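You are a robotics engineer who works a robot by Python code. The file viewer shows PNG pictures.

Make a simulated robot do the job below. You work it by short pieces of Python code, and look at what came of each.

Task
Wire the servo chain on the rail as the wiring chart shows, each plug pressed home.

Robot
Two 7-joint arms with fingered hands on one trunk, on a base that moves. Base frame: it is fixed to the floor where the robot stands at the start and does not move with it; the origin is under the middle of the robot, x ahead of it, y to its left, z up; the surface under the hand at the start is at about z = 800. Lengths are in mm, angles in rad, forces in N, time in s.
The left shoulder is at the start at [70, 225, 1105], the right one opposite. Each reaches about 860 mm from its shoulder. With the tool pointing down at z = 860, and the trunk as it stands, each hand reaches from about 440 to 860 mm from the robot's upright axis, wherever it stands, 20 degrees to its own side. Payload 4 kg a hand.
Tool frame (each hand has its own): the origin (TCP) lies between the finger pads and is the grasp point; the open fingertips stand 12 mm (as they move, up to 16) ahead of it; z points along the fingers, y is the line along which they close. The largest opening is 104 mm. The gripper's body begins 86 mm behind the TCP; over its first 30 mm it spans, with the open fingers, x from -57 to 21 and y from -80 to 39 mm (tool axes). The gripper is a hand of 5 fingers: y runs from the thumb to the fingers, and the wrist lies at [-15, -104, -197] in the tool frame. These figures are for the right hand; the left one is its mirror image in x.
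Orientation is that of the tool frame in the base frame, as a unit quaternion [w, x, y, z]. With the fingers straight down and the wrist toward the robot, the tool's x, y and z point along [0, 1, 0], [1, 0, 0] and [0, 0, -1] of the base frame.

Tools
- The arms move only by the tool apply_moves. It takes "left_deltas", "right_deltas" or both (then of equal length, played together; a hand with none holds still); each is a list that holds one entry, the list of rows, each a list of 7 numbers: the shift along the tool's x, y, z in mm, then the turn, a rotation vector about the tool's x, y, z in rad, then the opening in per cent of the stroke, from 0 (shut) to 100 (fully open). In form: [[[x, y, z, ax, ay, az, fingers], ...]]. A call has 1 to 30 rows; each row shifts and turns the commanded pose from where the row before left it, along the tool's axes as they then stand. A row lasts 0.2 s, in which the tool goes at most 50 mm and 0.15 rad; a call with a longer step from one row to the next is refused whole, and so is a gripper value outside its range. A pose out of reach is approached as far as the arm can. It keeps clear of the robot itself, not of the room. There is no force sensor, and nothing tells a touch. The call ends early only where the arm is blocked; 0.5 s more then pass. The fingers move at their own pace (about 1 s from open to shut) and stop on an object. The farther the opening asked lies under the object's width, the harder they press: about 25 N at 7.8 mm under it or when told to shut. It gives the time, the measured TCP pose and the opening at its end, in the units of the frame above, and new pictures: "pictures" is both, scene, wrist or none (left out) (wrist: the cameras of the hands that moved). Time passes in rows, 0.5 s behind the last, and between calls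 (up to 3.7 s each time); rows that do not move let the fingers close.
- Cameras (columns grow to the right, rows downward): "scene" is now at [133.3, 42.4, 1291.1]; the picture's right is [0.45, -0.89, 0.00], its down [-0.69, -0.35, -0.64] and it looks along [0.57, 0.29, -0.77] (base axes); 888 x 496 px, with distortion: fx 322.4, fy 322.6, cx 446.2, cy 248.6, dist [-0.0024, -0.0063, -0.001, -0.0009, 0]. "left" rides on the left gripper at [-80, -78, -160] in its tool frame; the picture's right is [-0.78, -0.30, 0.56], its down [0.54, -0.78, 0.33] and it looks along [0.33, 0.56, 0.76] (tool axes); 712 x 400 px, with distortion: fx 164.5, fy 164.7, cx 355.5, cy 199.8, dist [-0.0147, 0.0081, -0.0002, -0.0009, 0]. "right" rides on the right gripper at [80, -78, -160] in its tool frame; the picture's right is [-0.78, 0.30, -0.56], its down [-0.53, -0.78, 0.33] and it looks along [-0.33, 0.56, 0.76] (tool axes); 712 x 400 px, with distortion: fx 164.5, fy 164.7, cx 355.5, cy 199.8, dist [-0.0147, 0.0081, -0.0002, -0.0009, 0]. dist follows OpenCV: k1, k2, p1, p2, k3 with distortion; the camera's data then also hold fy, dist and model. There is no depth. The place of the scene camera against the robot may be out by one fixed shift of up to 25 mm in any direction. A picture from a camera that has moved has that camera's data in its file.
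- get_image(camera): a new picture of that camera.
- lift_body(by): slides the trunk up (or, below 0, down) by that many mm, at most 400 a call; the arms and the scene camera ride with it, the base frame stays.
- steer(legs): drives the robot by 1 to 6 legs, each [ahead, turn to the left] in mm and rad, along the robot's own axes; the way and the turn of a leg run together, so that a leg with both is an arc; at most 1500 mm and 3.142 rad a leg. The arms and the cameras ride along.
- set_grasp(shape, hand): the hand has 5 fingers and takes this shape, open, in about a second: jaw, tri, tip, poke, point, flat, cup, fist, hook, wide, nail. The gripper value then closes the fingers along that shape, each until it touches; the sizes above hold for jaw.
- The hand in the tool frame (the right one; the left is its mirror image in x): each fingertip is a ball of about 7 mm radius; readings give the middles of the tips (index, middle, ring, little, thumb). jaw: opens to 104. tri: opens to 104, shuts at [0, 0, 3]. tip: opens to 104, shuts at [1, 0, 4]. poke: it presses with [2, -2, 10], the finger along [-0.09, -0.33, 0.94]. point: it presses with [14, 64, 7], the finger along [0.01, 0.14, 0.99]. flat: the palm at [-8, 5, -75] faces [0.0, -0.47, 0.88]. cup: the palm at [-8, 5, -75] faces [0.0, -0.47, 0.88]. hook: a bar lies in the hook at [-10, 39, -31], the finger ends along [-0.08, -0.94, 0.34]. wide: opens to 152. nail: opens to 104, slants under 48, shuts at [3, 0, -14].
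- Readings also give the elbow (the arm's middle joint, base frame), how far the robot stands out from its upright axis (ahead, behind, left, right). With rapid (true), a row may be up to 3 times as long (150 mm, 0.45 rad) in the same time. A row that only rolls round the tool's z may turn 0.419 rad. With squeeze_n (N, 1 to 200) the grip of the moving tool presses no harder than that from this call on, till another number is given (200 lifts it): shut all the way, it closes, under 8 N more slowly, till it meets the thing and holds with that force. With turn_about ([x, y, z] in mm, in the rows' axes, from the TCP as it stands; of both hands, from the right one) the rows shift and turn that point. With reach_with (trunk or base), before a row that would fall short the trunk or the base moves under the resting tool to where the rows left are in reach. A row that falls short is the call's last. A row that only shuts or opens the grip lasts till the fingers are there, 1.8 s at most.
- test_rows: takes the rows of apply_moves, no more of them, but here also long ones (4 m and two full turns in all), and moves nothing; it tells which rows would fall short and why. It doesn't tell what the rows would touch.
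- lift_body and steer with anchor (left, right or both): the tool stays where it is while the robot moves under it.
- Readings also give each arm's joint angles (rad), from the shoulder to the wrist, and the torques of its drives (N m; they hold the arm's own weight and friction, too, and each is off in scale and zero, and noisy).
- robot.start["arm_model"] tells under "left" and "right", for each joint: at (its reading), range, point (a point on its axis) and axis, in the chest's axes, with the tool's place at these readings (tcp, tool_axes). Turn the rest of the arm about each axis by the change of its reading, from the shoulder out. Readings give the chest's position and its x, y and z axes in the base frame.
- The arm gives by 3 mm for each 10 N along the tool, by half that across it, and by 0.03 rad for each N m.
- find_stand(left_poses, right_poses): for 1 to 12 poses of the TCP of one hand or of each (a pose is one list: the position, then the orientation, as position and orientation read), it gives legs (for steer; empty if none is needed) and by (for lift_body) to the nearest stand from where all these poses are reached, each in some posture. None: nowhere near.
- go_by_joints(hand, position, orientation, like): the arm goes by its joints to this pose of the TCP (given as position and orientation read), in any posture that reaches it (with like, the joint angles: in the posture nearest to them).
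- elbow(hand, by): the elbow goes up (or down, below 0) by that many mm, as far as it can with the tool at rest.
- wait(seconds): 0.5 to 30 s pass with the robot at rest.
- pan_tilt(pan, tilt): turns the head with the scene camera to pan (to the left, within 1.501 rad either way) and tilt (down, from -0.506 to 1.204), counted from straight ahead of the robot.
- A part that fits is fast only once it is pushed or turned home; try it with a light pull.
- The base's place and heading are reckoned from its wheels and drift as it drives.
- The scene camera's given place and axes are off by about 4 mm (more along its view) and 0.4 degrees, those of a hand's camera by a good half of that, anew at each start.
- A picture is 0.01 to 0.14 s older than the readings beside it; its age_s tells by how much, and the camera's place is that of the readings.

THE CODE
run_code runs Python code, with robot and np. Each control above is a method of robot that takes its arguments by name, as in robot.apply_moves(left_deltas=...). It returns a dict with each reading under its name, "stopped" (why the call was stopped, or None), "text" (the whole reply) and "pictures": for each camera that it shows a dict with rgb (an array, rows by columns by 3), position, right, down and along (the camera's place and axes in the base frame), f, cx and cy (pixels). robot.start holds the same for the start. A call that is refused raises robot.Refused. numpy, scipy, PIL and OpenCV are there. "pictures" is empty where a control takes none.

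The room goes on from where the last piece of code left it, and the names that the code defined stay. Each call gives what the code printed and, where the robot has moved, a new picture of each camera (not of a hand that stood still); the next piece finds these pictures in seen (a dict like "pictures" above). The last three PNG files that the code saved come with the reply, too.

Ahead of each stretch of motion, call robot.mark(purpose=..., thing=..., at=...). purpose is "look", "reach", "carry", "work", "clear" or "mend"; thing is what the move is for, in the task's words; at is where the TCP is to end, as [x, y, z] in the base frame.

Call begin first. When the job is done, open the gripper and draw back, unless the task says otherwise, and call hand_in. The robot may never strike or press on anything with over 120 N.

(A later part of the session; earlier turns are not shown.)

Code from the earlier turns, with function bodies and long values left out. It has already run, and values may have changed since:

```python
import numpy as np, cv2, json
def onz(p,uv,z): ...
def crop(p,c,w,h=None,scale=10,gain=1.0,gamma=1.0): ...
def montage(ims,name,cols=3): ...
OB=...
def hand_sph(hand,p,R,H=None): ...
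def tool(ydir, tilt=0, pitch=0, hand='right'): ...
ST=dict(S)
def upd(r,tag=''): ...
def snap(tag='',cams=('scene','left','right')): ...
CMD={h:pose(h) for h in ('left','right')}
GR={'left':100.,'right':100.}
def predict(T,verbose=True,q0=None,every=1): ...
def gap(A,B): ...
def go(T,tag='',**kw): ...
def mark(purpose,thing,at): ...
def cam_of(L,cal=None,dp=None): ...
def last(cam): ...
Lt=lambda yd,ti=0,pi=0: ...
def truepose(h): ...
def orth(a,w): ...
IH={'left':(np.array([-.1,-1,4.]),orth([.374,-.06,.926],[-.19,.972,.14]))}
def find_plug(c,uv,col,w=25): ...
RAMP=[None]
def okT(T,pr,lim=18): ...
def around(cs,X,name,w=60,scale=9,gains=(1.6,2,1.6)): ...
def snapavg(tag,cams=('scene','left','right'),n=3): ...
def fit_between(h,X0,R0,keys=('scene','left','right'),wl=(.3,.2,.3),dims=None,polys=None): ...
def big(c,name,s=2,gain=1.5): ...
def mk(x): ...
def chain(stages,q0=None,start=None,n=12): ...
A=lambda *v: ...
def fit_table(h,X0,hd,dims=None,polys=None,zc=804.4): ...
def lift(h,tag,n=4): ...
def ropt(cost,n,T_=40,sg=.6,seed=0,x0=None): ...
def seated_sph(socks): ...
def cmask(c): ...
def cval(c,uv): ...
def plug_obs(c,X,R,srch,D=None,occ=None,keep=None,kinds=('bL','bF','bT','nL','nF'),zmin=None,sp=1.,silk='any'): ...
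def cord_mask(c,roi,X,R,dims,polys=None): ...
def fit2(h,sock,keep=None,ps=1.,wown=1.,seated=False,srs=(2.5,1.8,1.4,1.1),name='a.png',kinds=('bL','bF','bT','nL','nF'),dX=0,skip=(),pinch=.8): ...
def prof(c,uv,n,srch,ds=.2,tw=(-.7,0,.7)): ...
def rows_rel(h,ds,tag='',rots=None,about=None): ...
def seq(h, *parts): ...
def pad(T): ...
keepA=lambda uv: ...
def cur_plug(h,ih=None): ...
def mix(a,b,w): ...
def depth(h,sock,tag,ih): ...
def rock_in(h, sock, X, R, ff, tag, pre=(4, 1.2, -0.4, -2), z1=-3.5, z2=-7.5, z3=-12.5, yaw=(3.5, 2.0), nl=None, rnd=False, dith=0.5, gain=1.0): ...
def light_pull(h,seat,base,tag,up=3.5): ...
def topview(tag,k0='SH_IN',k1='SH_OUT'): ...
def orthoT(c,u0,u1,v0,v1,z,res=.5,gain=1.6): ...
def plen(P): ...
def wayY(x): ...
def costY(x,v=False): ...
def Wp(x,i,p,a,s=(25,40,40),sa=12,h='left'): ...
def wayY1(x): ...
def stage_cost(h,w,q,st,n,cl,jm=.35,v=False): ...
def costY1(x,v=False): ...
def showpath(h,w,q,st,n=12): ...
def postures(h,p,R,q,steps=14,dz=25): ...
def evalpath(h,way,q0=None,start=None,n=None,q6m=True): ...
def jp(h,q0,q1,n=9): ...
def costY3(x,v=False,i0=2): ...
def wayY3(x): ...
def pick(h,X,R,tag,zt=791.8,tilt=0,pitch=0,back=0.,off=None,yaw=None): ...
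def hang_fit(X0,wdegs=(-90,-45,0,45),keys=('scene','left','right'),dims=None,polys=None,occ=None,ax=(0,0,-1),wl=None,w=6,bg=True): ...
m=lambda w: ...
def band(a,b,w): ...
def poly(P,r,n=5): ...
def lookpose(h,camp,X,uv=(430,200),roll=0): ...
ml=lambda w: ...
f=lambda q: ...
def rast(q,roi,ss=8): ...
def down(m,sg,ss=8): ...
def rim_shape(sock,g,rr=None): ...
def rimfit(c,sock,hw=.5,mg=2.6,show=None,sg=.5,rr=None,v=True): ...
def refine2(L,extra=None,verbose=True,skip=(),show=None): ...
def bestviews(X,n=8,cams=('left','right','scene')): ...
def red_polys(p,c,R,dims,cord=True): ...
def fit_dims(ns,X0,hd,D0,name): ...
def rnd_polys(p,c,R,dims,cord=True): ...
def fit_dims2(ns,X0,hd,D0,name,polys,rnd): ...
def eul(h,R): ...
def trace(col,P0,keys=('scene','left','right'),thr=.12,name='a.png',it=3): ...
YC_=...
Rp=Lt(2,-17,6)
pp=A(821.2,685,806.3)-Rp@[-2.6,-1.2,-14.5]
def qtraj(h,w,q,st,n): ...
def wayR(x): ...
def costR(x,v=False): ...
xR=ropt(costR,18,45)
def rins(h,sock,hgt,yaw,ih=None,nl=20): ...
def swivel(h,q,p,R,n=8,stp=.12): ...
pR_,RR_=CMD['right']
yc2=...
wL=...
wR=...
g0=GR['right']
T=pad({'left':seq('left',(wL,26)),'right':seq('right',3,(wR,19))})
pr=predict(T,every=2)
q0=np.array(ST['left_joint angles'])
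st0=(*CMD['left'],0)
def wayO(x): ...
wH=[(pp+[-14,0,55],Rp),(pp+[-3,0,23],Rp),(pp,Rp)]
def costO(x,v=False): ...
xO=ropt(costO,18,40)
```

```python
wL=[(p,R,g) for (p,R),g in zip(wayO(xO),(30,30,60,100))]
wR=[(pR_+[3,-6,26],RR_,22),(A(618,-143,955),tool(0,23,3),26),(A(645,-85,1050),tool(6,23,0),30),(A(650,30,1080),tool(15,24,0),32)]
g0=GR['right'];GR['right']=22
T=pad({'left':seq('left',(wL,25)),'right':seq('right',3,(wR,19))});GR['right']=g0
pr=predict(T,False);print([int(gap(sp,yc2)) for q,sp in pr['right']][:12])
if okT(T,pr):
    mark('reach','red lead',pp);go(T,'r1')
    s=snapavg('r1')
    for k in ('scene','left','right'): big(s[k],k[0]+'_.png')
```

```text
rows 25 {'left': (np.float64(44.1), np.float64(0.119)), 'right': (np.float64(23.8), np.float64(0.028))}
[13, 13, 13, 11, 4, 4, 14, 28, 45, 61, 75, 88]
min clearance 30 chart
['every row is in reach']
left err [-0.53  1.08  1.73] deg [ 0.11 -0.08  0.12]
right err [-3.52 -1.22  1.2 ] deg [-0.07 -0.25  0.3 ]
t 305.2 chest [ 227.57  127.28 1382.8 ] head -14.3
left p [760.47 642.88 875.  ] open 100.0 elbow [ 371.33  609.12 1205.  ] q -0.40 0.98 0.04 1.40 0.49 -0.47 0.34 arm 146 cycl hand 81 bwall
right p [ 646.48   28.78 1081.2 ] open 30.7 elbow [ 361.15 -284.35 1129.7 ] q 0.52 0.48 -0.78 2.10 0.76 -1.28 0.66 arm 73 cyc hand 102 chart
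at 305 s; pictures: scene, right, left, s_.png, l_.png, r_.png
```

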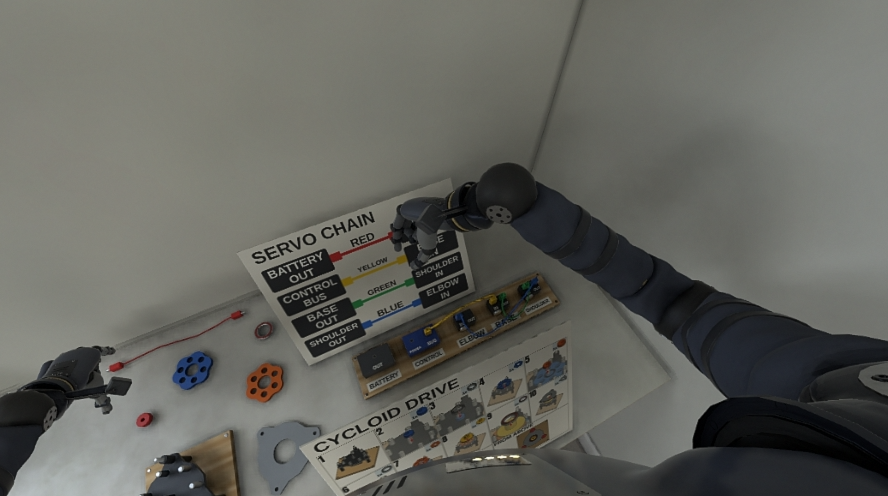

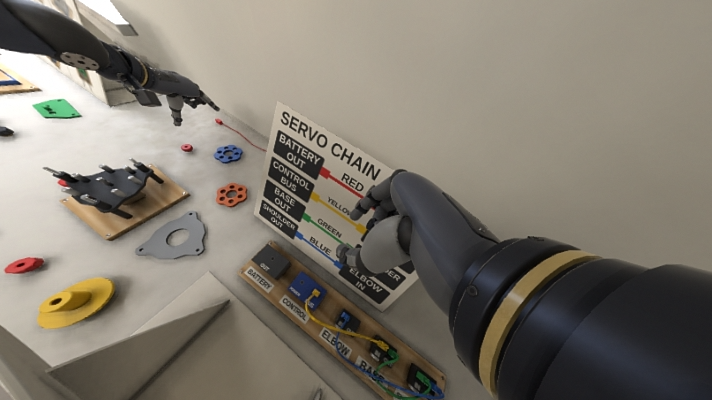

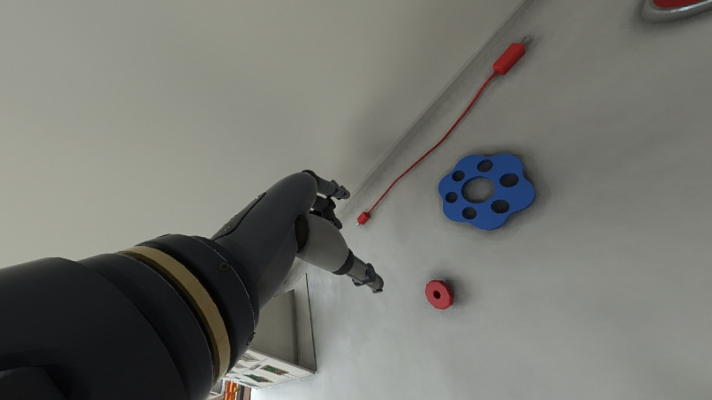

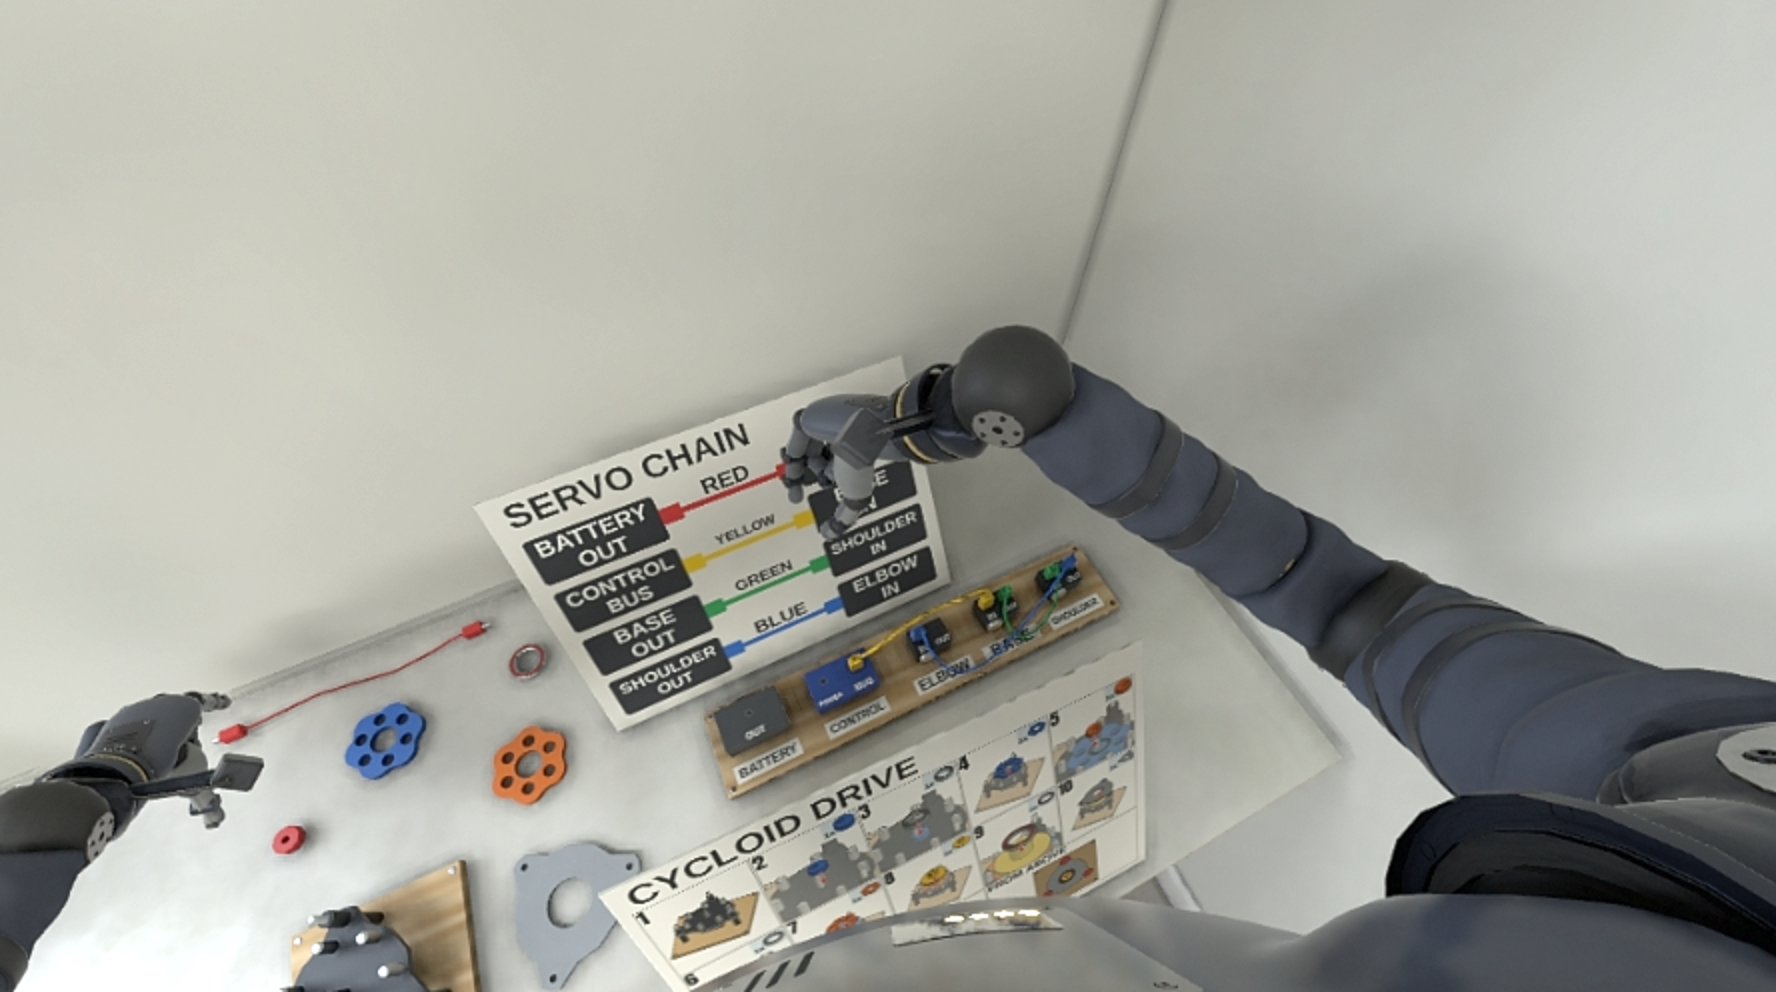

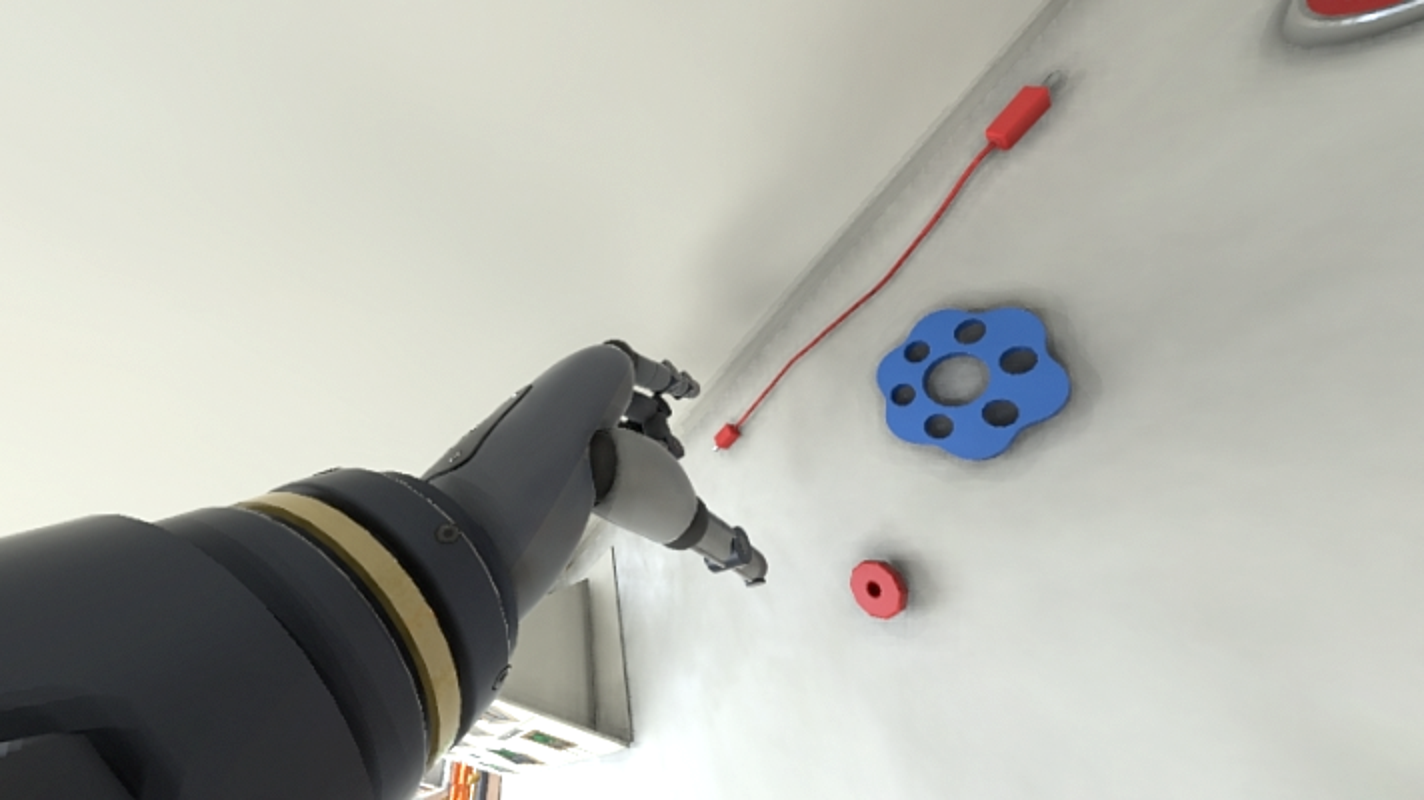

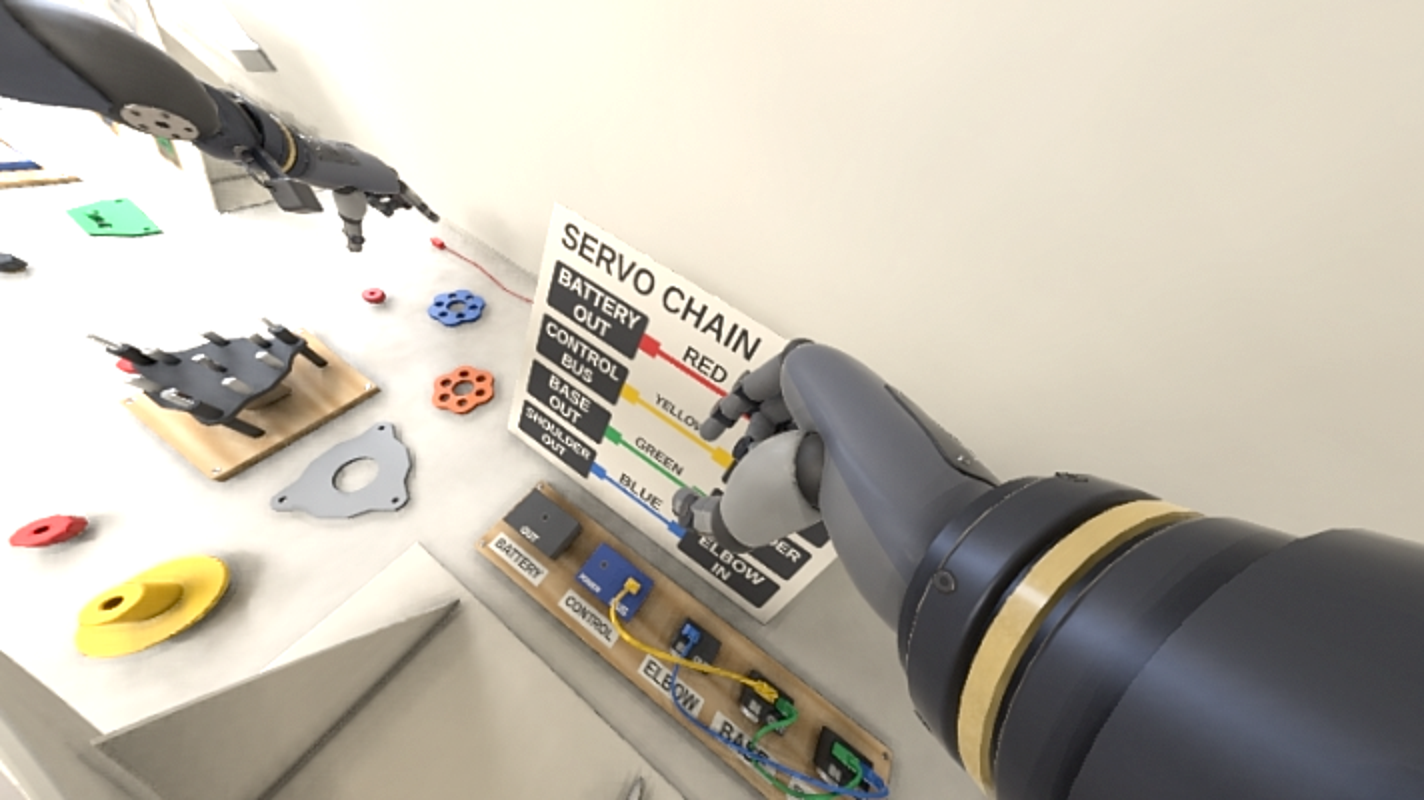

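```python
nL=last('left')['n'];nS=last('scene')['n'];c=cam_of(last('left'))
montage([crop(c,(510,57),56,56,scale=14,gain=1.6)[0],crop(c,(363,218),28,28,scale=28,gain=1.6)[0]],'c.png',2)
r1=fit_dims2([nS,nL,245],A(832.6,426,806),-89,[22,12,11.5,9,5.5],'a.png',red_polys,False)
r2=fit_dims2([nS,nL],A(821.2,685,806),90,[22,12,11.5,9,5.5],'b.png',red_polys,False)
print(onz(c,find_plug(c,(363,218),'red',8),807),onz(c,find_plug(c,(510,57),'red',14),807))
```

```text
[832.54 425.33 805.12] hd -88.3 [21.72 12.65 10.24  8.49  5.63  5.63  0.  ] off [-0.78 -0.51 -2.03 -1.14] rms 3.55
[821.37 685.07 805.11] hd 90.6 [22.05 12.21 10.22  8.97  5.48  5.48  0.  ] off [-0.7   0.06] rms 4.19
[820.27 684.55 807.  ] [832.17 434.75 807.  ]
at 305 s; pictures: c.png, a.png, b.png
```

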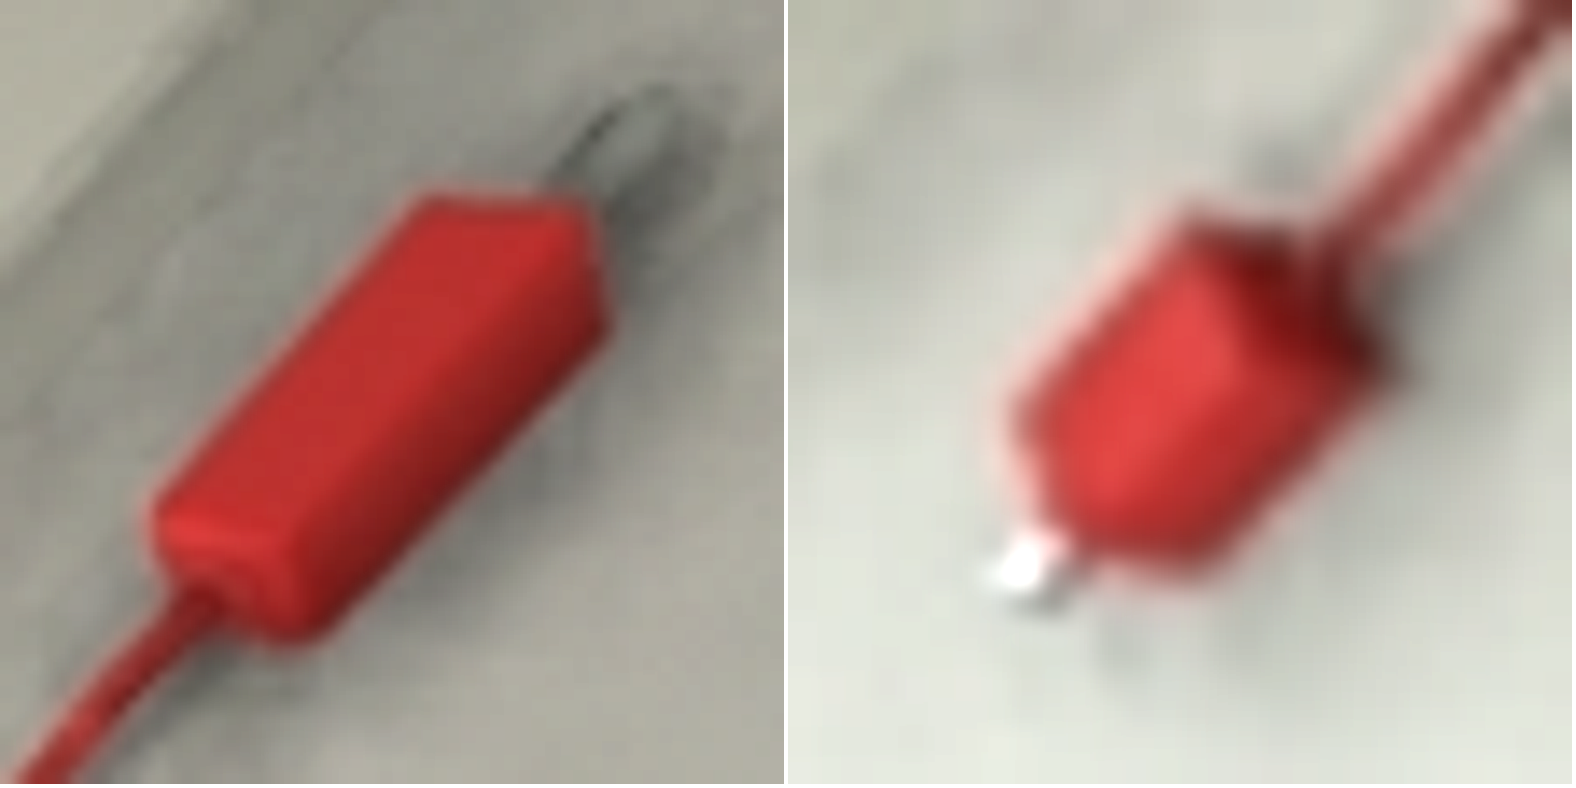

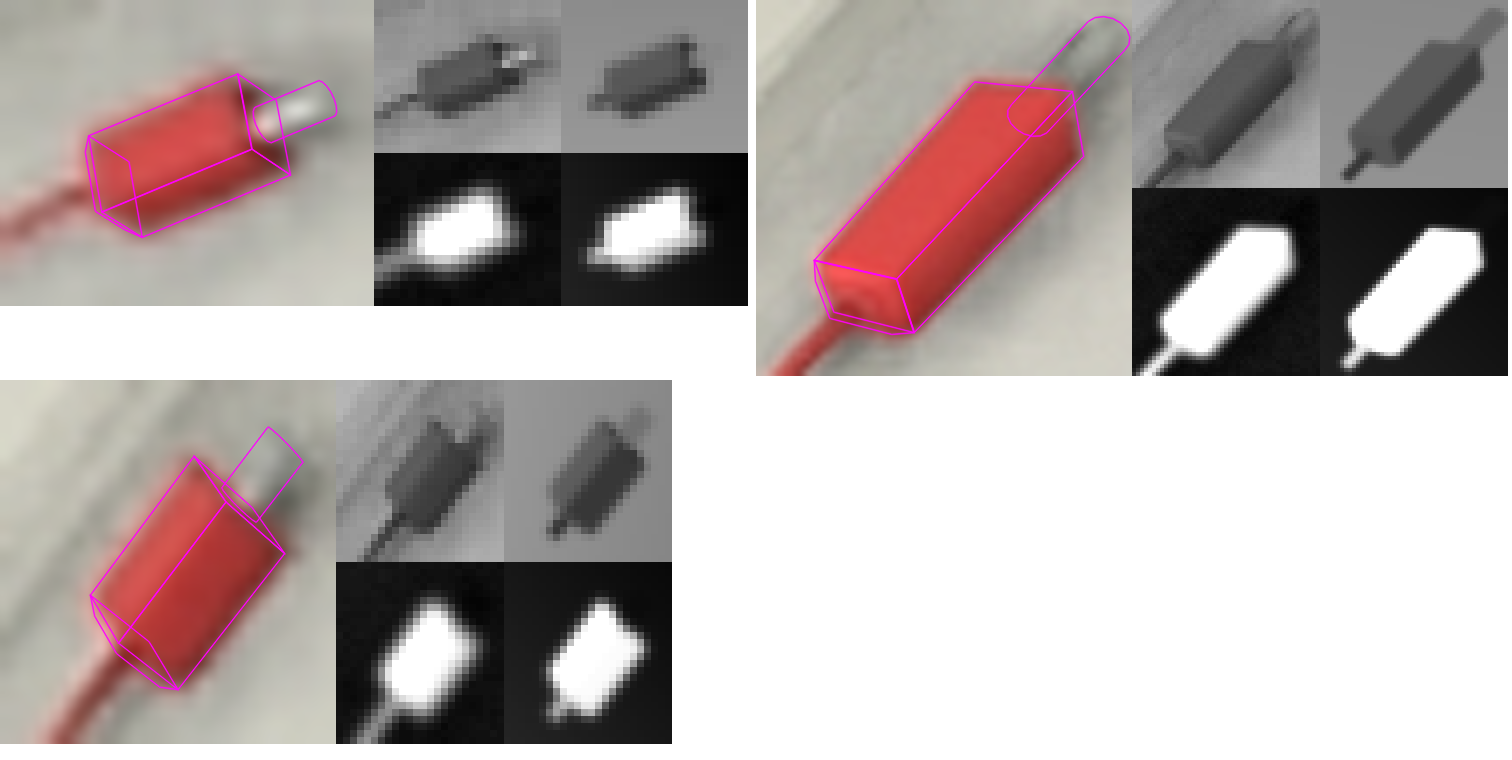

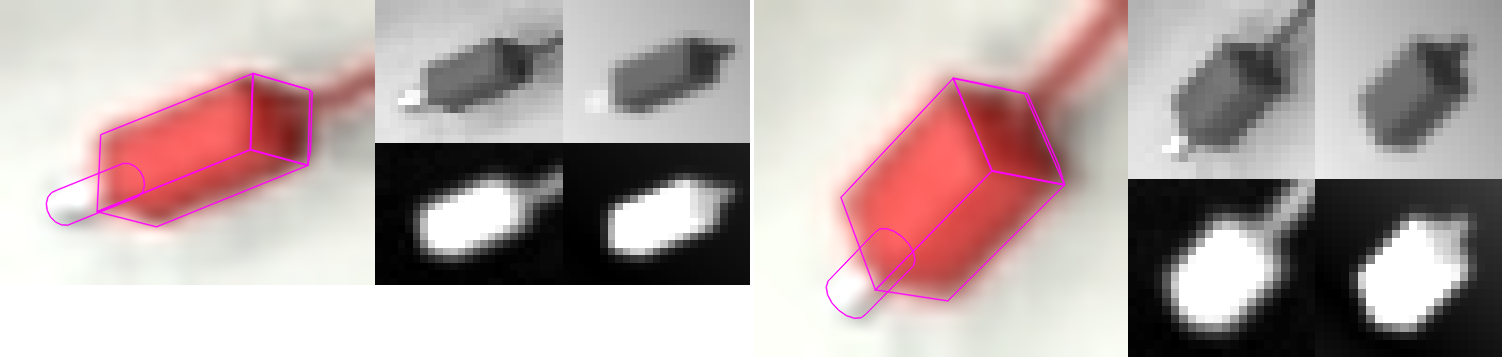

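```python
DR=[22,12.5,10.3,8.2,5.5,5.5,0]
upd(robot.set_grasp(shape='nail',hand='left'),'r2');GR['left']=100
Rp=Lt(1,-17,5);pp=A(821,685,806.5)-Rp@[-2.6,-1.2,-14.5]
GR['left']=24
T=pad({'left':seq('left',2,([(pp+[-22,-6,42],Rp,24),(pp+[-3,0,21],Rp,23)],7))});GR['left']=100
pr=predict(T)
if okT(T,pr,15):
    mark('reach','red lead',pp);go(T,'r2');snapavg('r2')
    XP,RP=fit_table('left',[821,685],90.6,DR,red_polys,805.15);print(ST['left_fingertips'])
    cs=[cam_of(last(k)) for k in ('scene','left','right')];around(cs,XP+[10,0,25],'b.png',w=80,scale=8)
```

```text
rows 9 {'left': (np.float64(24.2), np.float64(0.028))}
l 0 [761. 642. 873.] ok elb [ 369.  608. 1208.] arm 147 cycl hand 80 bwall -0.40 0.98 0.04 1.40 0.50 -0.47 0.34
l 1 [761. 642. 873.] ok elb [ 369.  608. 1208.] arm 147 cycl hand 80 bwall -0.40 0.98 0.04 1.40 0.50 -0.47 0.34
l 2 [764. 647. 871.] ok elb [ 373.  607. 1207.] arm 147 cycl hand 77 bwall -0.38 0.99 0.03 1.37 0.51 -0.45 0.33
l 3 [771. 658. 865.] ok elb [ 381.  604. 1204.] arm 147 cycl hand 70 bwall -0.32 0.99 -0.01 1.30 0.54 -0.42 0.31
l 4 [781. 671. 855.] ok elb [ 395.  599. 1198.] arm 146 cycl hand 60 bwall -0.24 0.98 -0.08 1.20 0.57 -0.38 0.27
l 5 [796. 683. 841.] ok elb [ 415.  588. 1189.] arm 141 cycl hand 45 bwall -0.11 0.96 -0.17 1.05 0.62 -0.32 0.21
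l 6 [808. 689. 829.] ok elb [ 435.  578. 1184.] arm 139 cycl hand 33 bwall 0.00 0.94 -0.27 0.93 0.69 -0.27 0.14
l 7 [816. 691. 819.] ok elb [ 451.  571. 1182.] arm 136 cycl hand 25 bwall 0.09 0.93 -0.37 0.83 0.79 -0.22 0.07
l 8 [820. 692. 815.] ok elb [ 461.  567. 1182.] arm 135 cycl hand 21 bwall 0.14 0.92 -0.43 0.77 0.86 -0.20 0.02
min clearance 21 bwall
['every row is in reach']
left err [1.59 0.76 4.75] deg [ 0.23 -0.14  0.12]
t 310.1 chest [ 227.41  127.44 1382.8 ] head -14.3
left p [821.81 692.52 819.3 ] open 25.5 elbow [ 459.21  564.01 1181.2 ] q 0.13 0.92 -0.39 0.78 0.81 -0.21 0.03 arm 135 cycl hand 19 bwall
refine left no features
plug [821.28, 684.83, 805.12] axis [-0.02, 1.0, 0.0] width [-1.0, -0.02, -0.013] sd [0.1, 0.13, 0.11] [0.5, 0.4, 0.5] rms 4.39
heading 91.1
plug in tool [-10.34, -1.04, 9.99] pinch mid [ -1.85   0.05 -14.15] pinch in plug frame [0.97, 0.85, 25.58] axis in tool [0.955, 0.003, 0.296] width in tool [0.025, -0.997, -0.071]
true-cmd [ 0.82 -0.02  3.22]
[[-1.6, 19.8, -13.7], [8.1, -3.9, -46.9], [25.3, -6.9, -55.0], [36.4, -8.6, -62.0], [-2.1, -19.7, -14.6]]
at 310 s; pictures: scene, left, a.png, b.png
```

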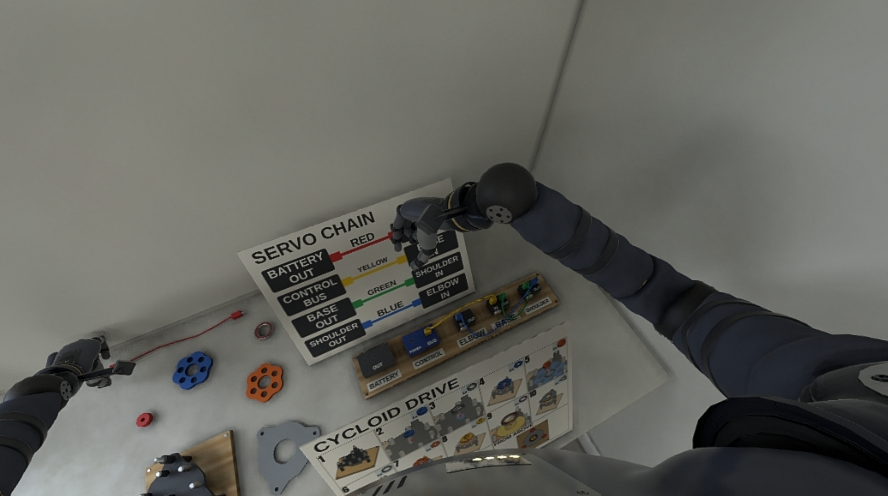

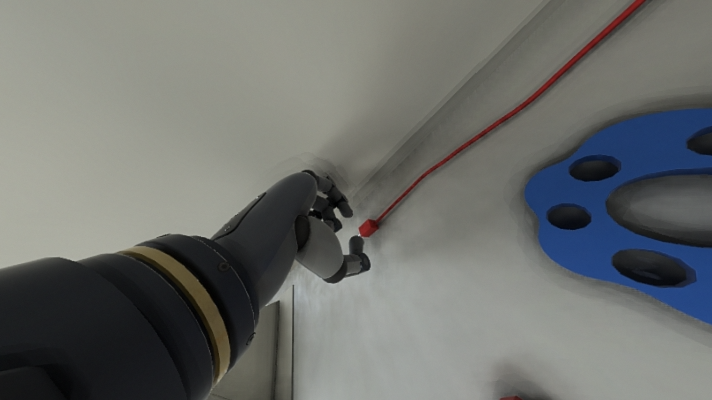

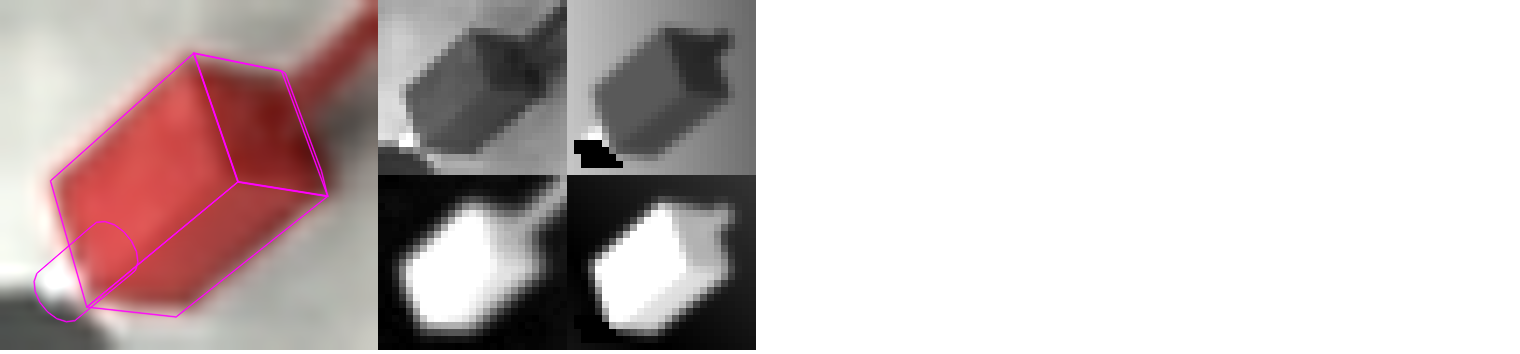

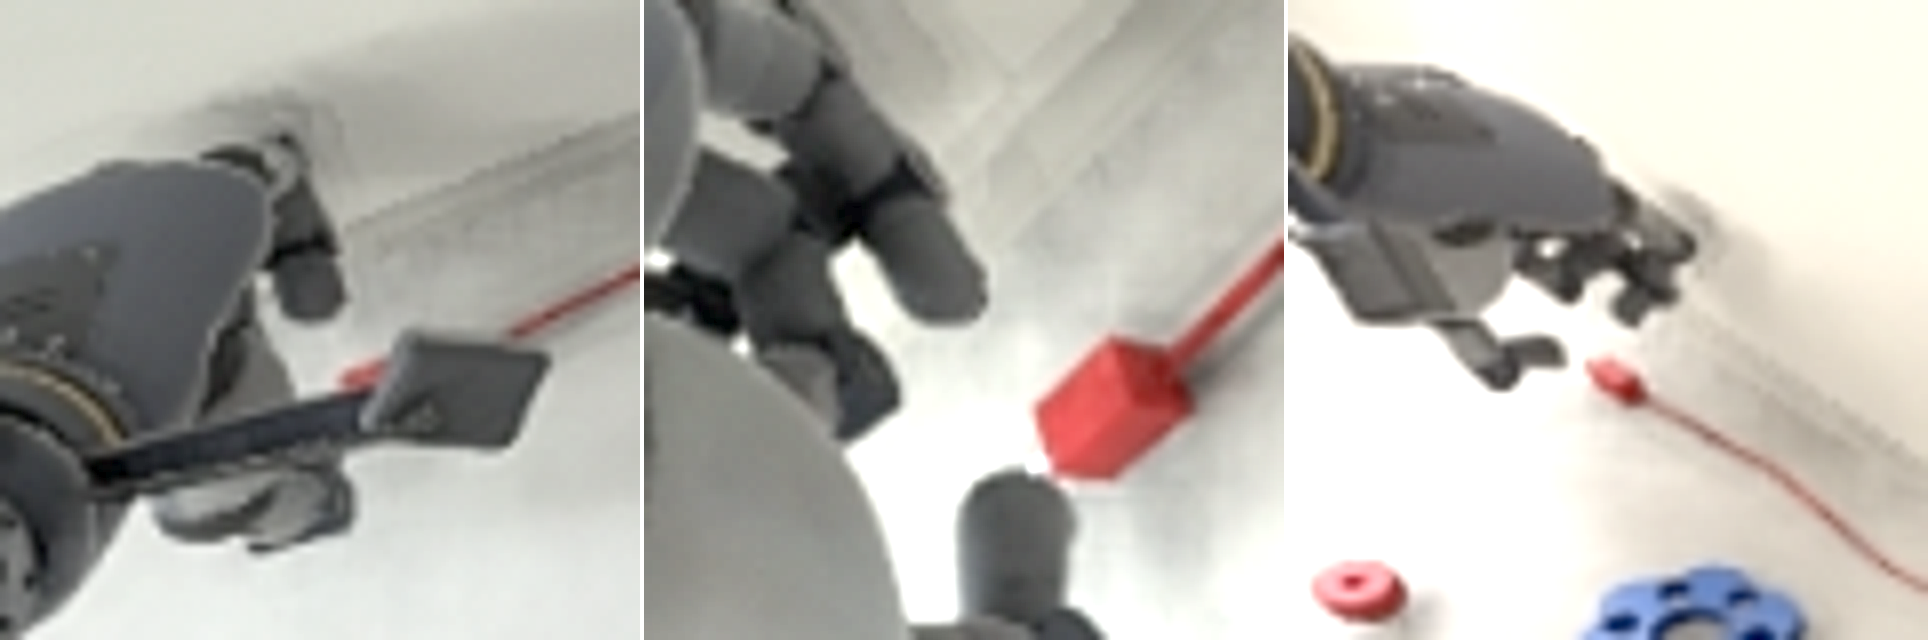

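```python
pick('left',XP+[-2.2,0,0],RP,'r3',zt=791.9,tilt=-17,pitch=5)
snap('r3',('left',));c=cam_of(last('left'));print(truepose('left')[0])
if 7<ST['left_opening']<14:
    mark('carry','red lead',A(676,124,1302));lift('left','r4',4)
    s=snapavg('r4');cs=[cam_of(last(k)) for k in ('scene','left','right')];around(cs,XP+[0,0,32],'b.png',w=80,scale=8)
```

```text
down [820.09 693.71 795.8 ] [820.46 691.62 790.23] 25.5
shut 8.6 [[-3.7, 10.0, -14.4], [8.4, -3.5, -51.7], [25.2, -7.8, -58.6], [36.6, -8.1, -65.2], [-2.1, -13.5, -16.4]]
[820.34 694.16 795.05]
step left [ 0.  0. 32.] read err [0.73 1.94 3.97] open 7.5 tq [6.77, 15.32, 3.95, 0.97, 0.02, 0.78, 0.13]
7.5 [[-2.4, 9.7, -13.6], [7.8, -3.8, -54.1], [25.4, -5.6, -61.4], [36.5, -6.9, -66.8], [-1.0, -13.2, -14.8]]
at 314 s; pictures: scene, left, b.png
```

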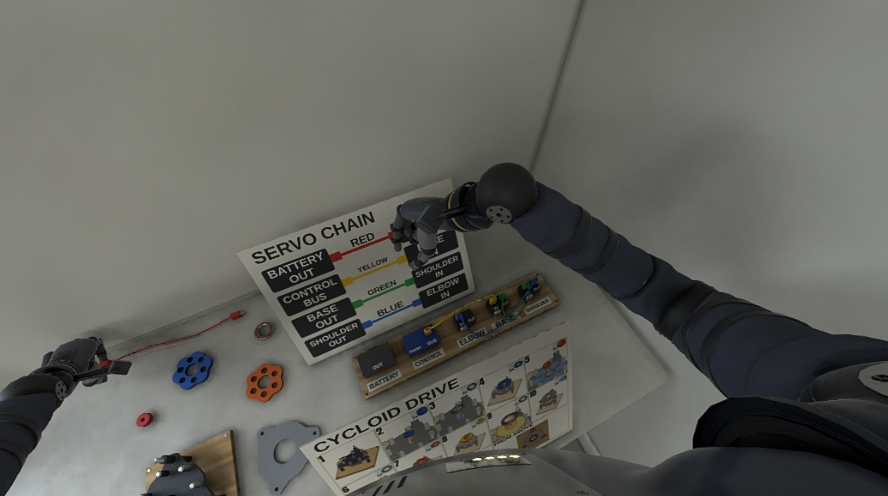

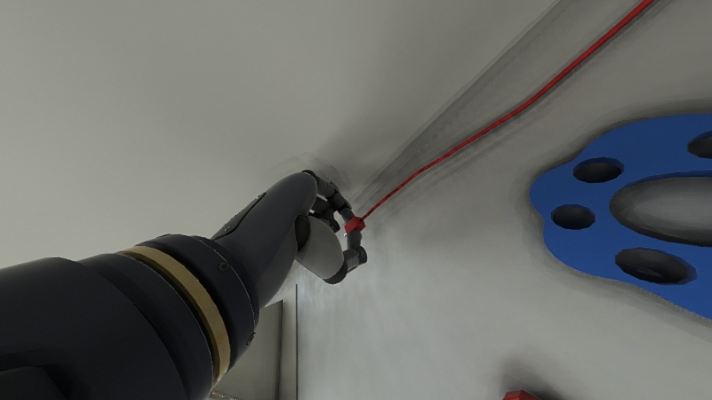

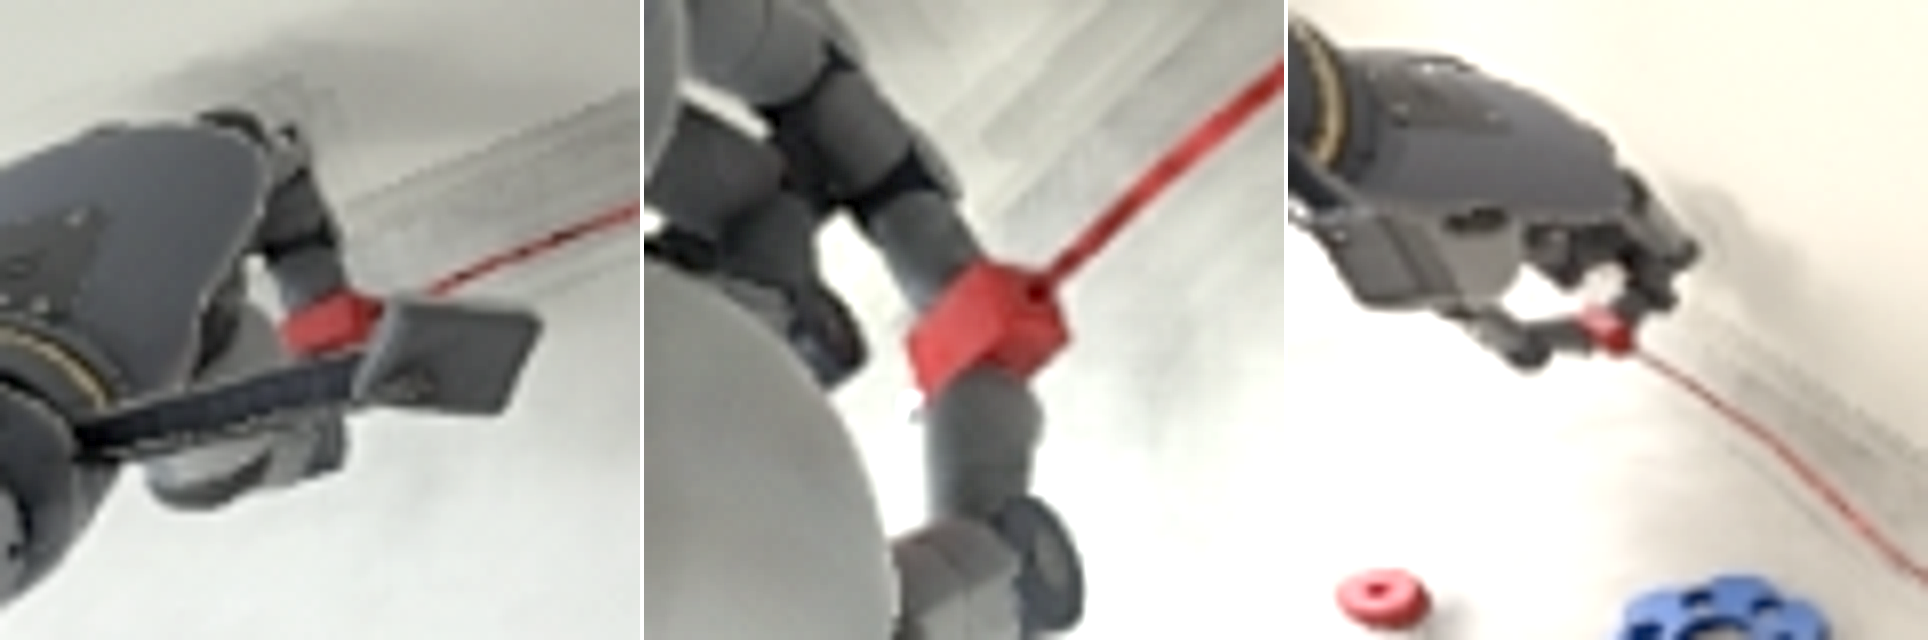

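```python
pt,Rt=truepose('left');X,R,ih=fit_between('left',pt+Rt@A(-2.5,-1.5,-16),RP,keys=('left','scene'),wl=(.5,.3),dims=DR,polys=red_polys);IH['left']=ih
q1={'left':np.array(ST['left_joint angles'])};cur1={'left':(*CMD['left'],0)}
def wayR(x): return [Wp(x,0,(805,480,1040),(0,-24,-5),(3,15,8),8),Wp(x,1,(706,360,1208),(-48,2,-8),(25,30,20),14),(A(680,135,1302)+x[12:15]*[10,12,8],Lt(-82+x[15]*3,10+x[16]*7,0+x[17]*5))]
def costR(x,v=False):
    w=wayR(x);Q,cl,tr=qtraj('left',w,q1['left'],cur1['left'],14)
    if Q is None: return 50
    B=np.array([np.r_[p-R[:,0]*35-[0,0,235],12] for p,R,g in tr[5:]]);cb=OB['chart'](B[:,:3]).min();Lp,Lr=plen([cur1['left']]+w)
    if v: print('B-chart',cb,'cl',cl,'q2max',Q[:,1].max(),Lp,Lr)
    return max(0,22-cl)*.1+Lp/500+Lr*.4+max(0,Q[:,1].max()-1.1)*6+max(0,75-cb)*.03+max(0,Q[:,3].max()-2.35)*5+max(0,-1.8-Q[:,5].min())*5+(x**2).sum()*.01
xR=ropt(costR,18,35);costR(xR,True);showpath('left',wayR(xR),q1['left'],cur1['left'],14);print([(p.round(),eul('left',R)) for p,R in wayR(xR)])
```

```text
plug [817.96, 683.08, 836.49] axis [-0.003, 1.0, -0.021] width [-1.0, -0.003, 0.03] sd [0.5, 0.64, 0.6] [1.2, 0.7, 0.7] rms 4.60
plug in tool [-6.41, -2.43, -14.65] pinch mid [ -1.7   -1.75 -14.2 ] pinch in plug frame [4.62, -0.46, 1.12] axis in tool [0.949, 0.017, 0.316] width in tool [0.054, -0.993, -0.108]
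best 2.42
B-chart 75.80845602101145 cl 21.619834631908248 q2max 1.0982166802315707 778.7507582197774 1.8958969373243684
[819. 630. 876.] True elb [ 410.  575. 1169.] wr [ 700.  576. 1057.] [-0.11  0.87 -0.05  1.28  0.33 -0.58  0.35]
[817. 573. 926.] True elb [ 399.  575. 1166.] wr [ 697.  511. 1105.] [-0.16  0.86 -0.    1.58  0.19 -0.85  0.43]
[813. 523. 973.] True elb [ 406.  571. 1164.] wr [ 693.  454. 1149.] [-0.13  0.85 -0.03  1.79  0.13 -1.09  0.45]
[ 808.  483. 1016.] True elb [ 422.  564. 1161.] wr [ 688.  406. 1189.] [-0.04  0.84 -0.09  1.94  0.09 -1.3   0.44]
[ 802.  455. 1054.] True elb [ 439.  565. 1168.] wr [ 684.  385. 1231.] [ 0.03  0.87 -0.11  2.04  0.17 -1.44  0.38]
[ 788.  437. 1089.] True elb [ 446.  581. 1190.] wr [ 682.  402. 1282.] [ 0.04  0.94 -0.01  2.1   0.49 -1.48  0.26]
[ 769.  423. 1120.] True elb [ 448.  594. 1210.] wr [ 680.  424. 1326.] [ 0.04  1.01  0.11  2.13  0.8  -1.51  0.15]
[ 747.  411. 1150.] True elb [ 451.  602. 1225.] wr [ 682.  445. 1361.] [ 0.06  1.06  0.21  2.11  1.09 -1.56  0.04]
[ 726.  398. 1178.] True elb [ 460.  605. 1235.] wr [ 689.  461. 1389.] [ 0.12  1.08  0.25  2.07  1.35 -1.64 -0.05]
[ 709.  379. 1204.] True elb [ 478.  602. 1244.] wr [ 704.  467. 1410.] [ 0.24  1.1   0.19  2.    1.57 -1.71 -0.1 ]
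[ 699.  349. 1230.] True elb [ 502.  592. 1250.] wr [ 714.  451. 1428.] [ 0.42  1.08  0.06  1.98  1.7  -1.75 -0.11]
[ 691.  295. 1253.] True elb [ 539.  568. 1250.] wr [ 713.  403. 1448.] [ 0.64  1.01 -0.12  2.02  1.73 -1.76 -0.05]
[ 684.  224. 1275.] True elb [ 588.  519. 1249.] wr [ 715.  336. 1466.] [ 0.85  0.84 -0.3   2.03  1.7  -1.77  0.02]
[ 680.  144. 1296.] True elb [ 631.  452. 1256.] wr [ 720.  259. 1483.] [ 1.02  0.63 -0.46  1.97  1.64 -1.76  0.06]
[(array([ 804.,  463., 1042.]), array([ -3., -31.,   4.])), (array([ 703.,  365., 1218.]), array([-56.,  15.,  -9.])), (array([ 680.,  144., 1296.]), array([-80.,  13.,   1.]))]
at 314 s; pictures: a.png
```

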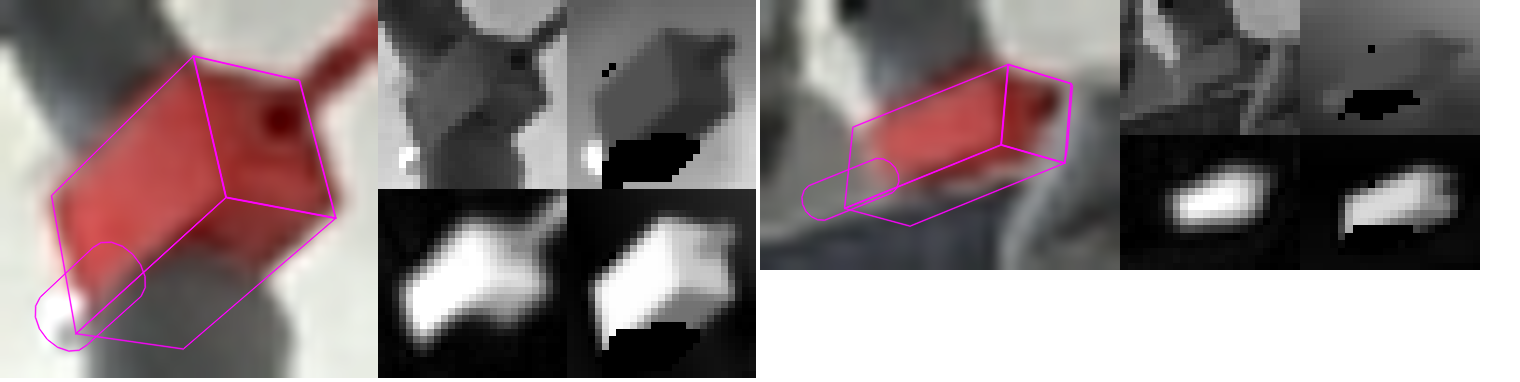

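```python
ihR=(A(0,-1,6.5),orth([-np.sin(np.radians(21)),0,np.cos(np.radians(21))],[0,1,0]));ihL=(A(0,0,6.5),orth([np.sin(np.radians(21)),0,np.cos(np.radians(21))],[0,1,0]))
pP,RP_=rins('right','POWER',-8,98,ihR);pBt,RBt=rins('left','BAT',-8,-90,ihL)
for yw in (100,):
  stg=[('lift',{'left':wayR(xR),'right':[(A(660,75,1125),tool(yw,21,0))]}),('catch',{'right':[(A(642,136,1081),tool(yw,21,0))]}),
('swap',{'left':[(A(680,215,1285),Lt(-82,13,3)),(A(665,250,1235),Lt(-85,13,5))],'right':[(A(650,100,1160),tool(yw,21,3)),(A(655,95,1250),tool(95,18,8))]}),
('regrab',{'left':[(A(655,190,1130),Lt(-85,18,3)),(A(622,95,1050),Lt(-85,21,0))]}),
('down',{'left':[(A(610,180,990),Lt(-85,15,10)),(A(615,190,920),Lt(-80,5,25))],'right':[(A(630,70,1100),tool(98,21,3)),(pP+[5,0,100],RP_),(pP,RP_)]})]
  qq,cc=chain(stg,n=20)
  for k in range(1,5):
    q_,c_=chain(stg[:k],n=12) if False else (None,None)
```

```text
lift | l cl 21 bwall jm 0.22 q 1.01 0.62 -0.44 1.97 1.63 -1.78 0.06 | r cl 75 cyc jm 0.25 q 1.04 0.09 -0.97 1.29 1.62 -1.75 -0.75 | gap 75
catch | r cl 84 bwall jm 0.26 q 0.97 -0.01 -1.05 1.26 1.54 -1.64 -0.74 | gap 50
swap | l cl 121 bwall jm 0.22 q 0.57 0.87 -0.11 2.05 1.79 -1.73 -0.30 | r cl 91 bwall jm 0.26 q 1.14 0.08 -0.80 1.44 1.74 -1.74 -0.52 | gap 57
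regrab | l cl 88 chart jm 0.29 q 0.43 0.50 -0.57 1.93 1.28 -1.51 -0.28 | gap 48
down | l cl 47 chart jm 0.51 q -0.25 0.61 -0.19 1.82 1.59 -0.94 -1.29 | r cl 3 cyc jm 0.27 q 0.64 0.12 -1.13 1.06 1.38 -1.38 -1.16 | gap 37
at 314 s; pictures: none, as the robot has not moved
```

```python
RAMP[0]=5
T=pad({'left':seq('left',([(p,R,0) for p,R in wayR(xR)],27)),'right':seq('right',4,([(A(668,45,1125),tool(98,21,0),36)],20))});RAMP[0]=4
pr=predict(T,False);print([int(gap(a[1],b[1])) for a,b in zip(pr['left'],pr['right'])]);print(np.round(pr['left'][-1][0],2),np.round(pr['right'][-1][0],2))
if okT(T,pr):
    mark('carry','red lead',T['left'][-1][0]);go(T,'r5');upd(robot.wait(seconds=5))
    s=snap('r5')
    for k in ('scene','left','right'): big(s[k],k[0]+'_.png')
```

```text
rows 27 {'left': (np.float64(46.4), np.float64(0.124)), 'right': (np.float64(3.2), np.float64(0.091))}
[504, 486, 459, 424, 383, 344, 308, 275, 247, 231, 236, 249, 267, 289, 310, 301, 288, 276, 262, 245, 220, 188, 155, 130, 112, 103, 98]
[ 1.02  0.62 -0.44  1.96  1.64 -1.78  0.05] [ 1.04  0.15 -0.94  1.31  1.63 -1.77 -0.77]
min clearance 21 bwall
['every row is in reach']
left err [ 1.24 -0.44  1.18] deg [ 0.21 -0.23  0.18]
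right err [-2.28 -3.53  0.8 ] deg [ 0.34 -0.21  0.13]
t 319.8 chest [ 228.46  126.78 1383.7 ] head -14.3
left p [ 681.42  143.07 1296.9 ] open 7.0 elbow [ 630.13  454.54 1259.8 ] q 1.03 0.65 -0.48 1.97 1.65 -1.74 0.05 arm 125 bwall hand 124 bwall
right p [ 665.72   41.47 1125.8 ] open 36.6 elbow [ 514.   -226.03 1240.4 ] q 1.09 0.19 -1.05 1.31 1.73 -1.69 -0.79 arm 82 bwall hand 80 bwall
at 325 s; pictures: scene, right, left, s_.png, l_.png, r_.png
```

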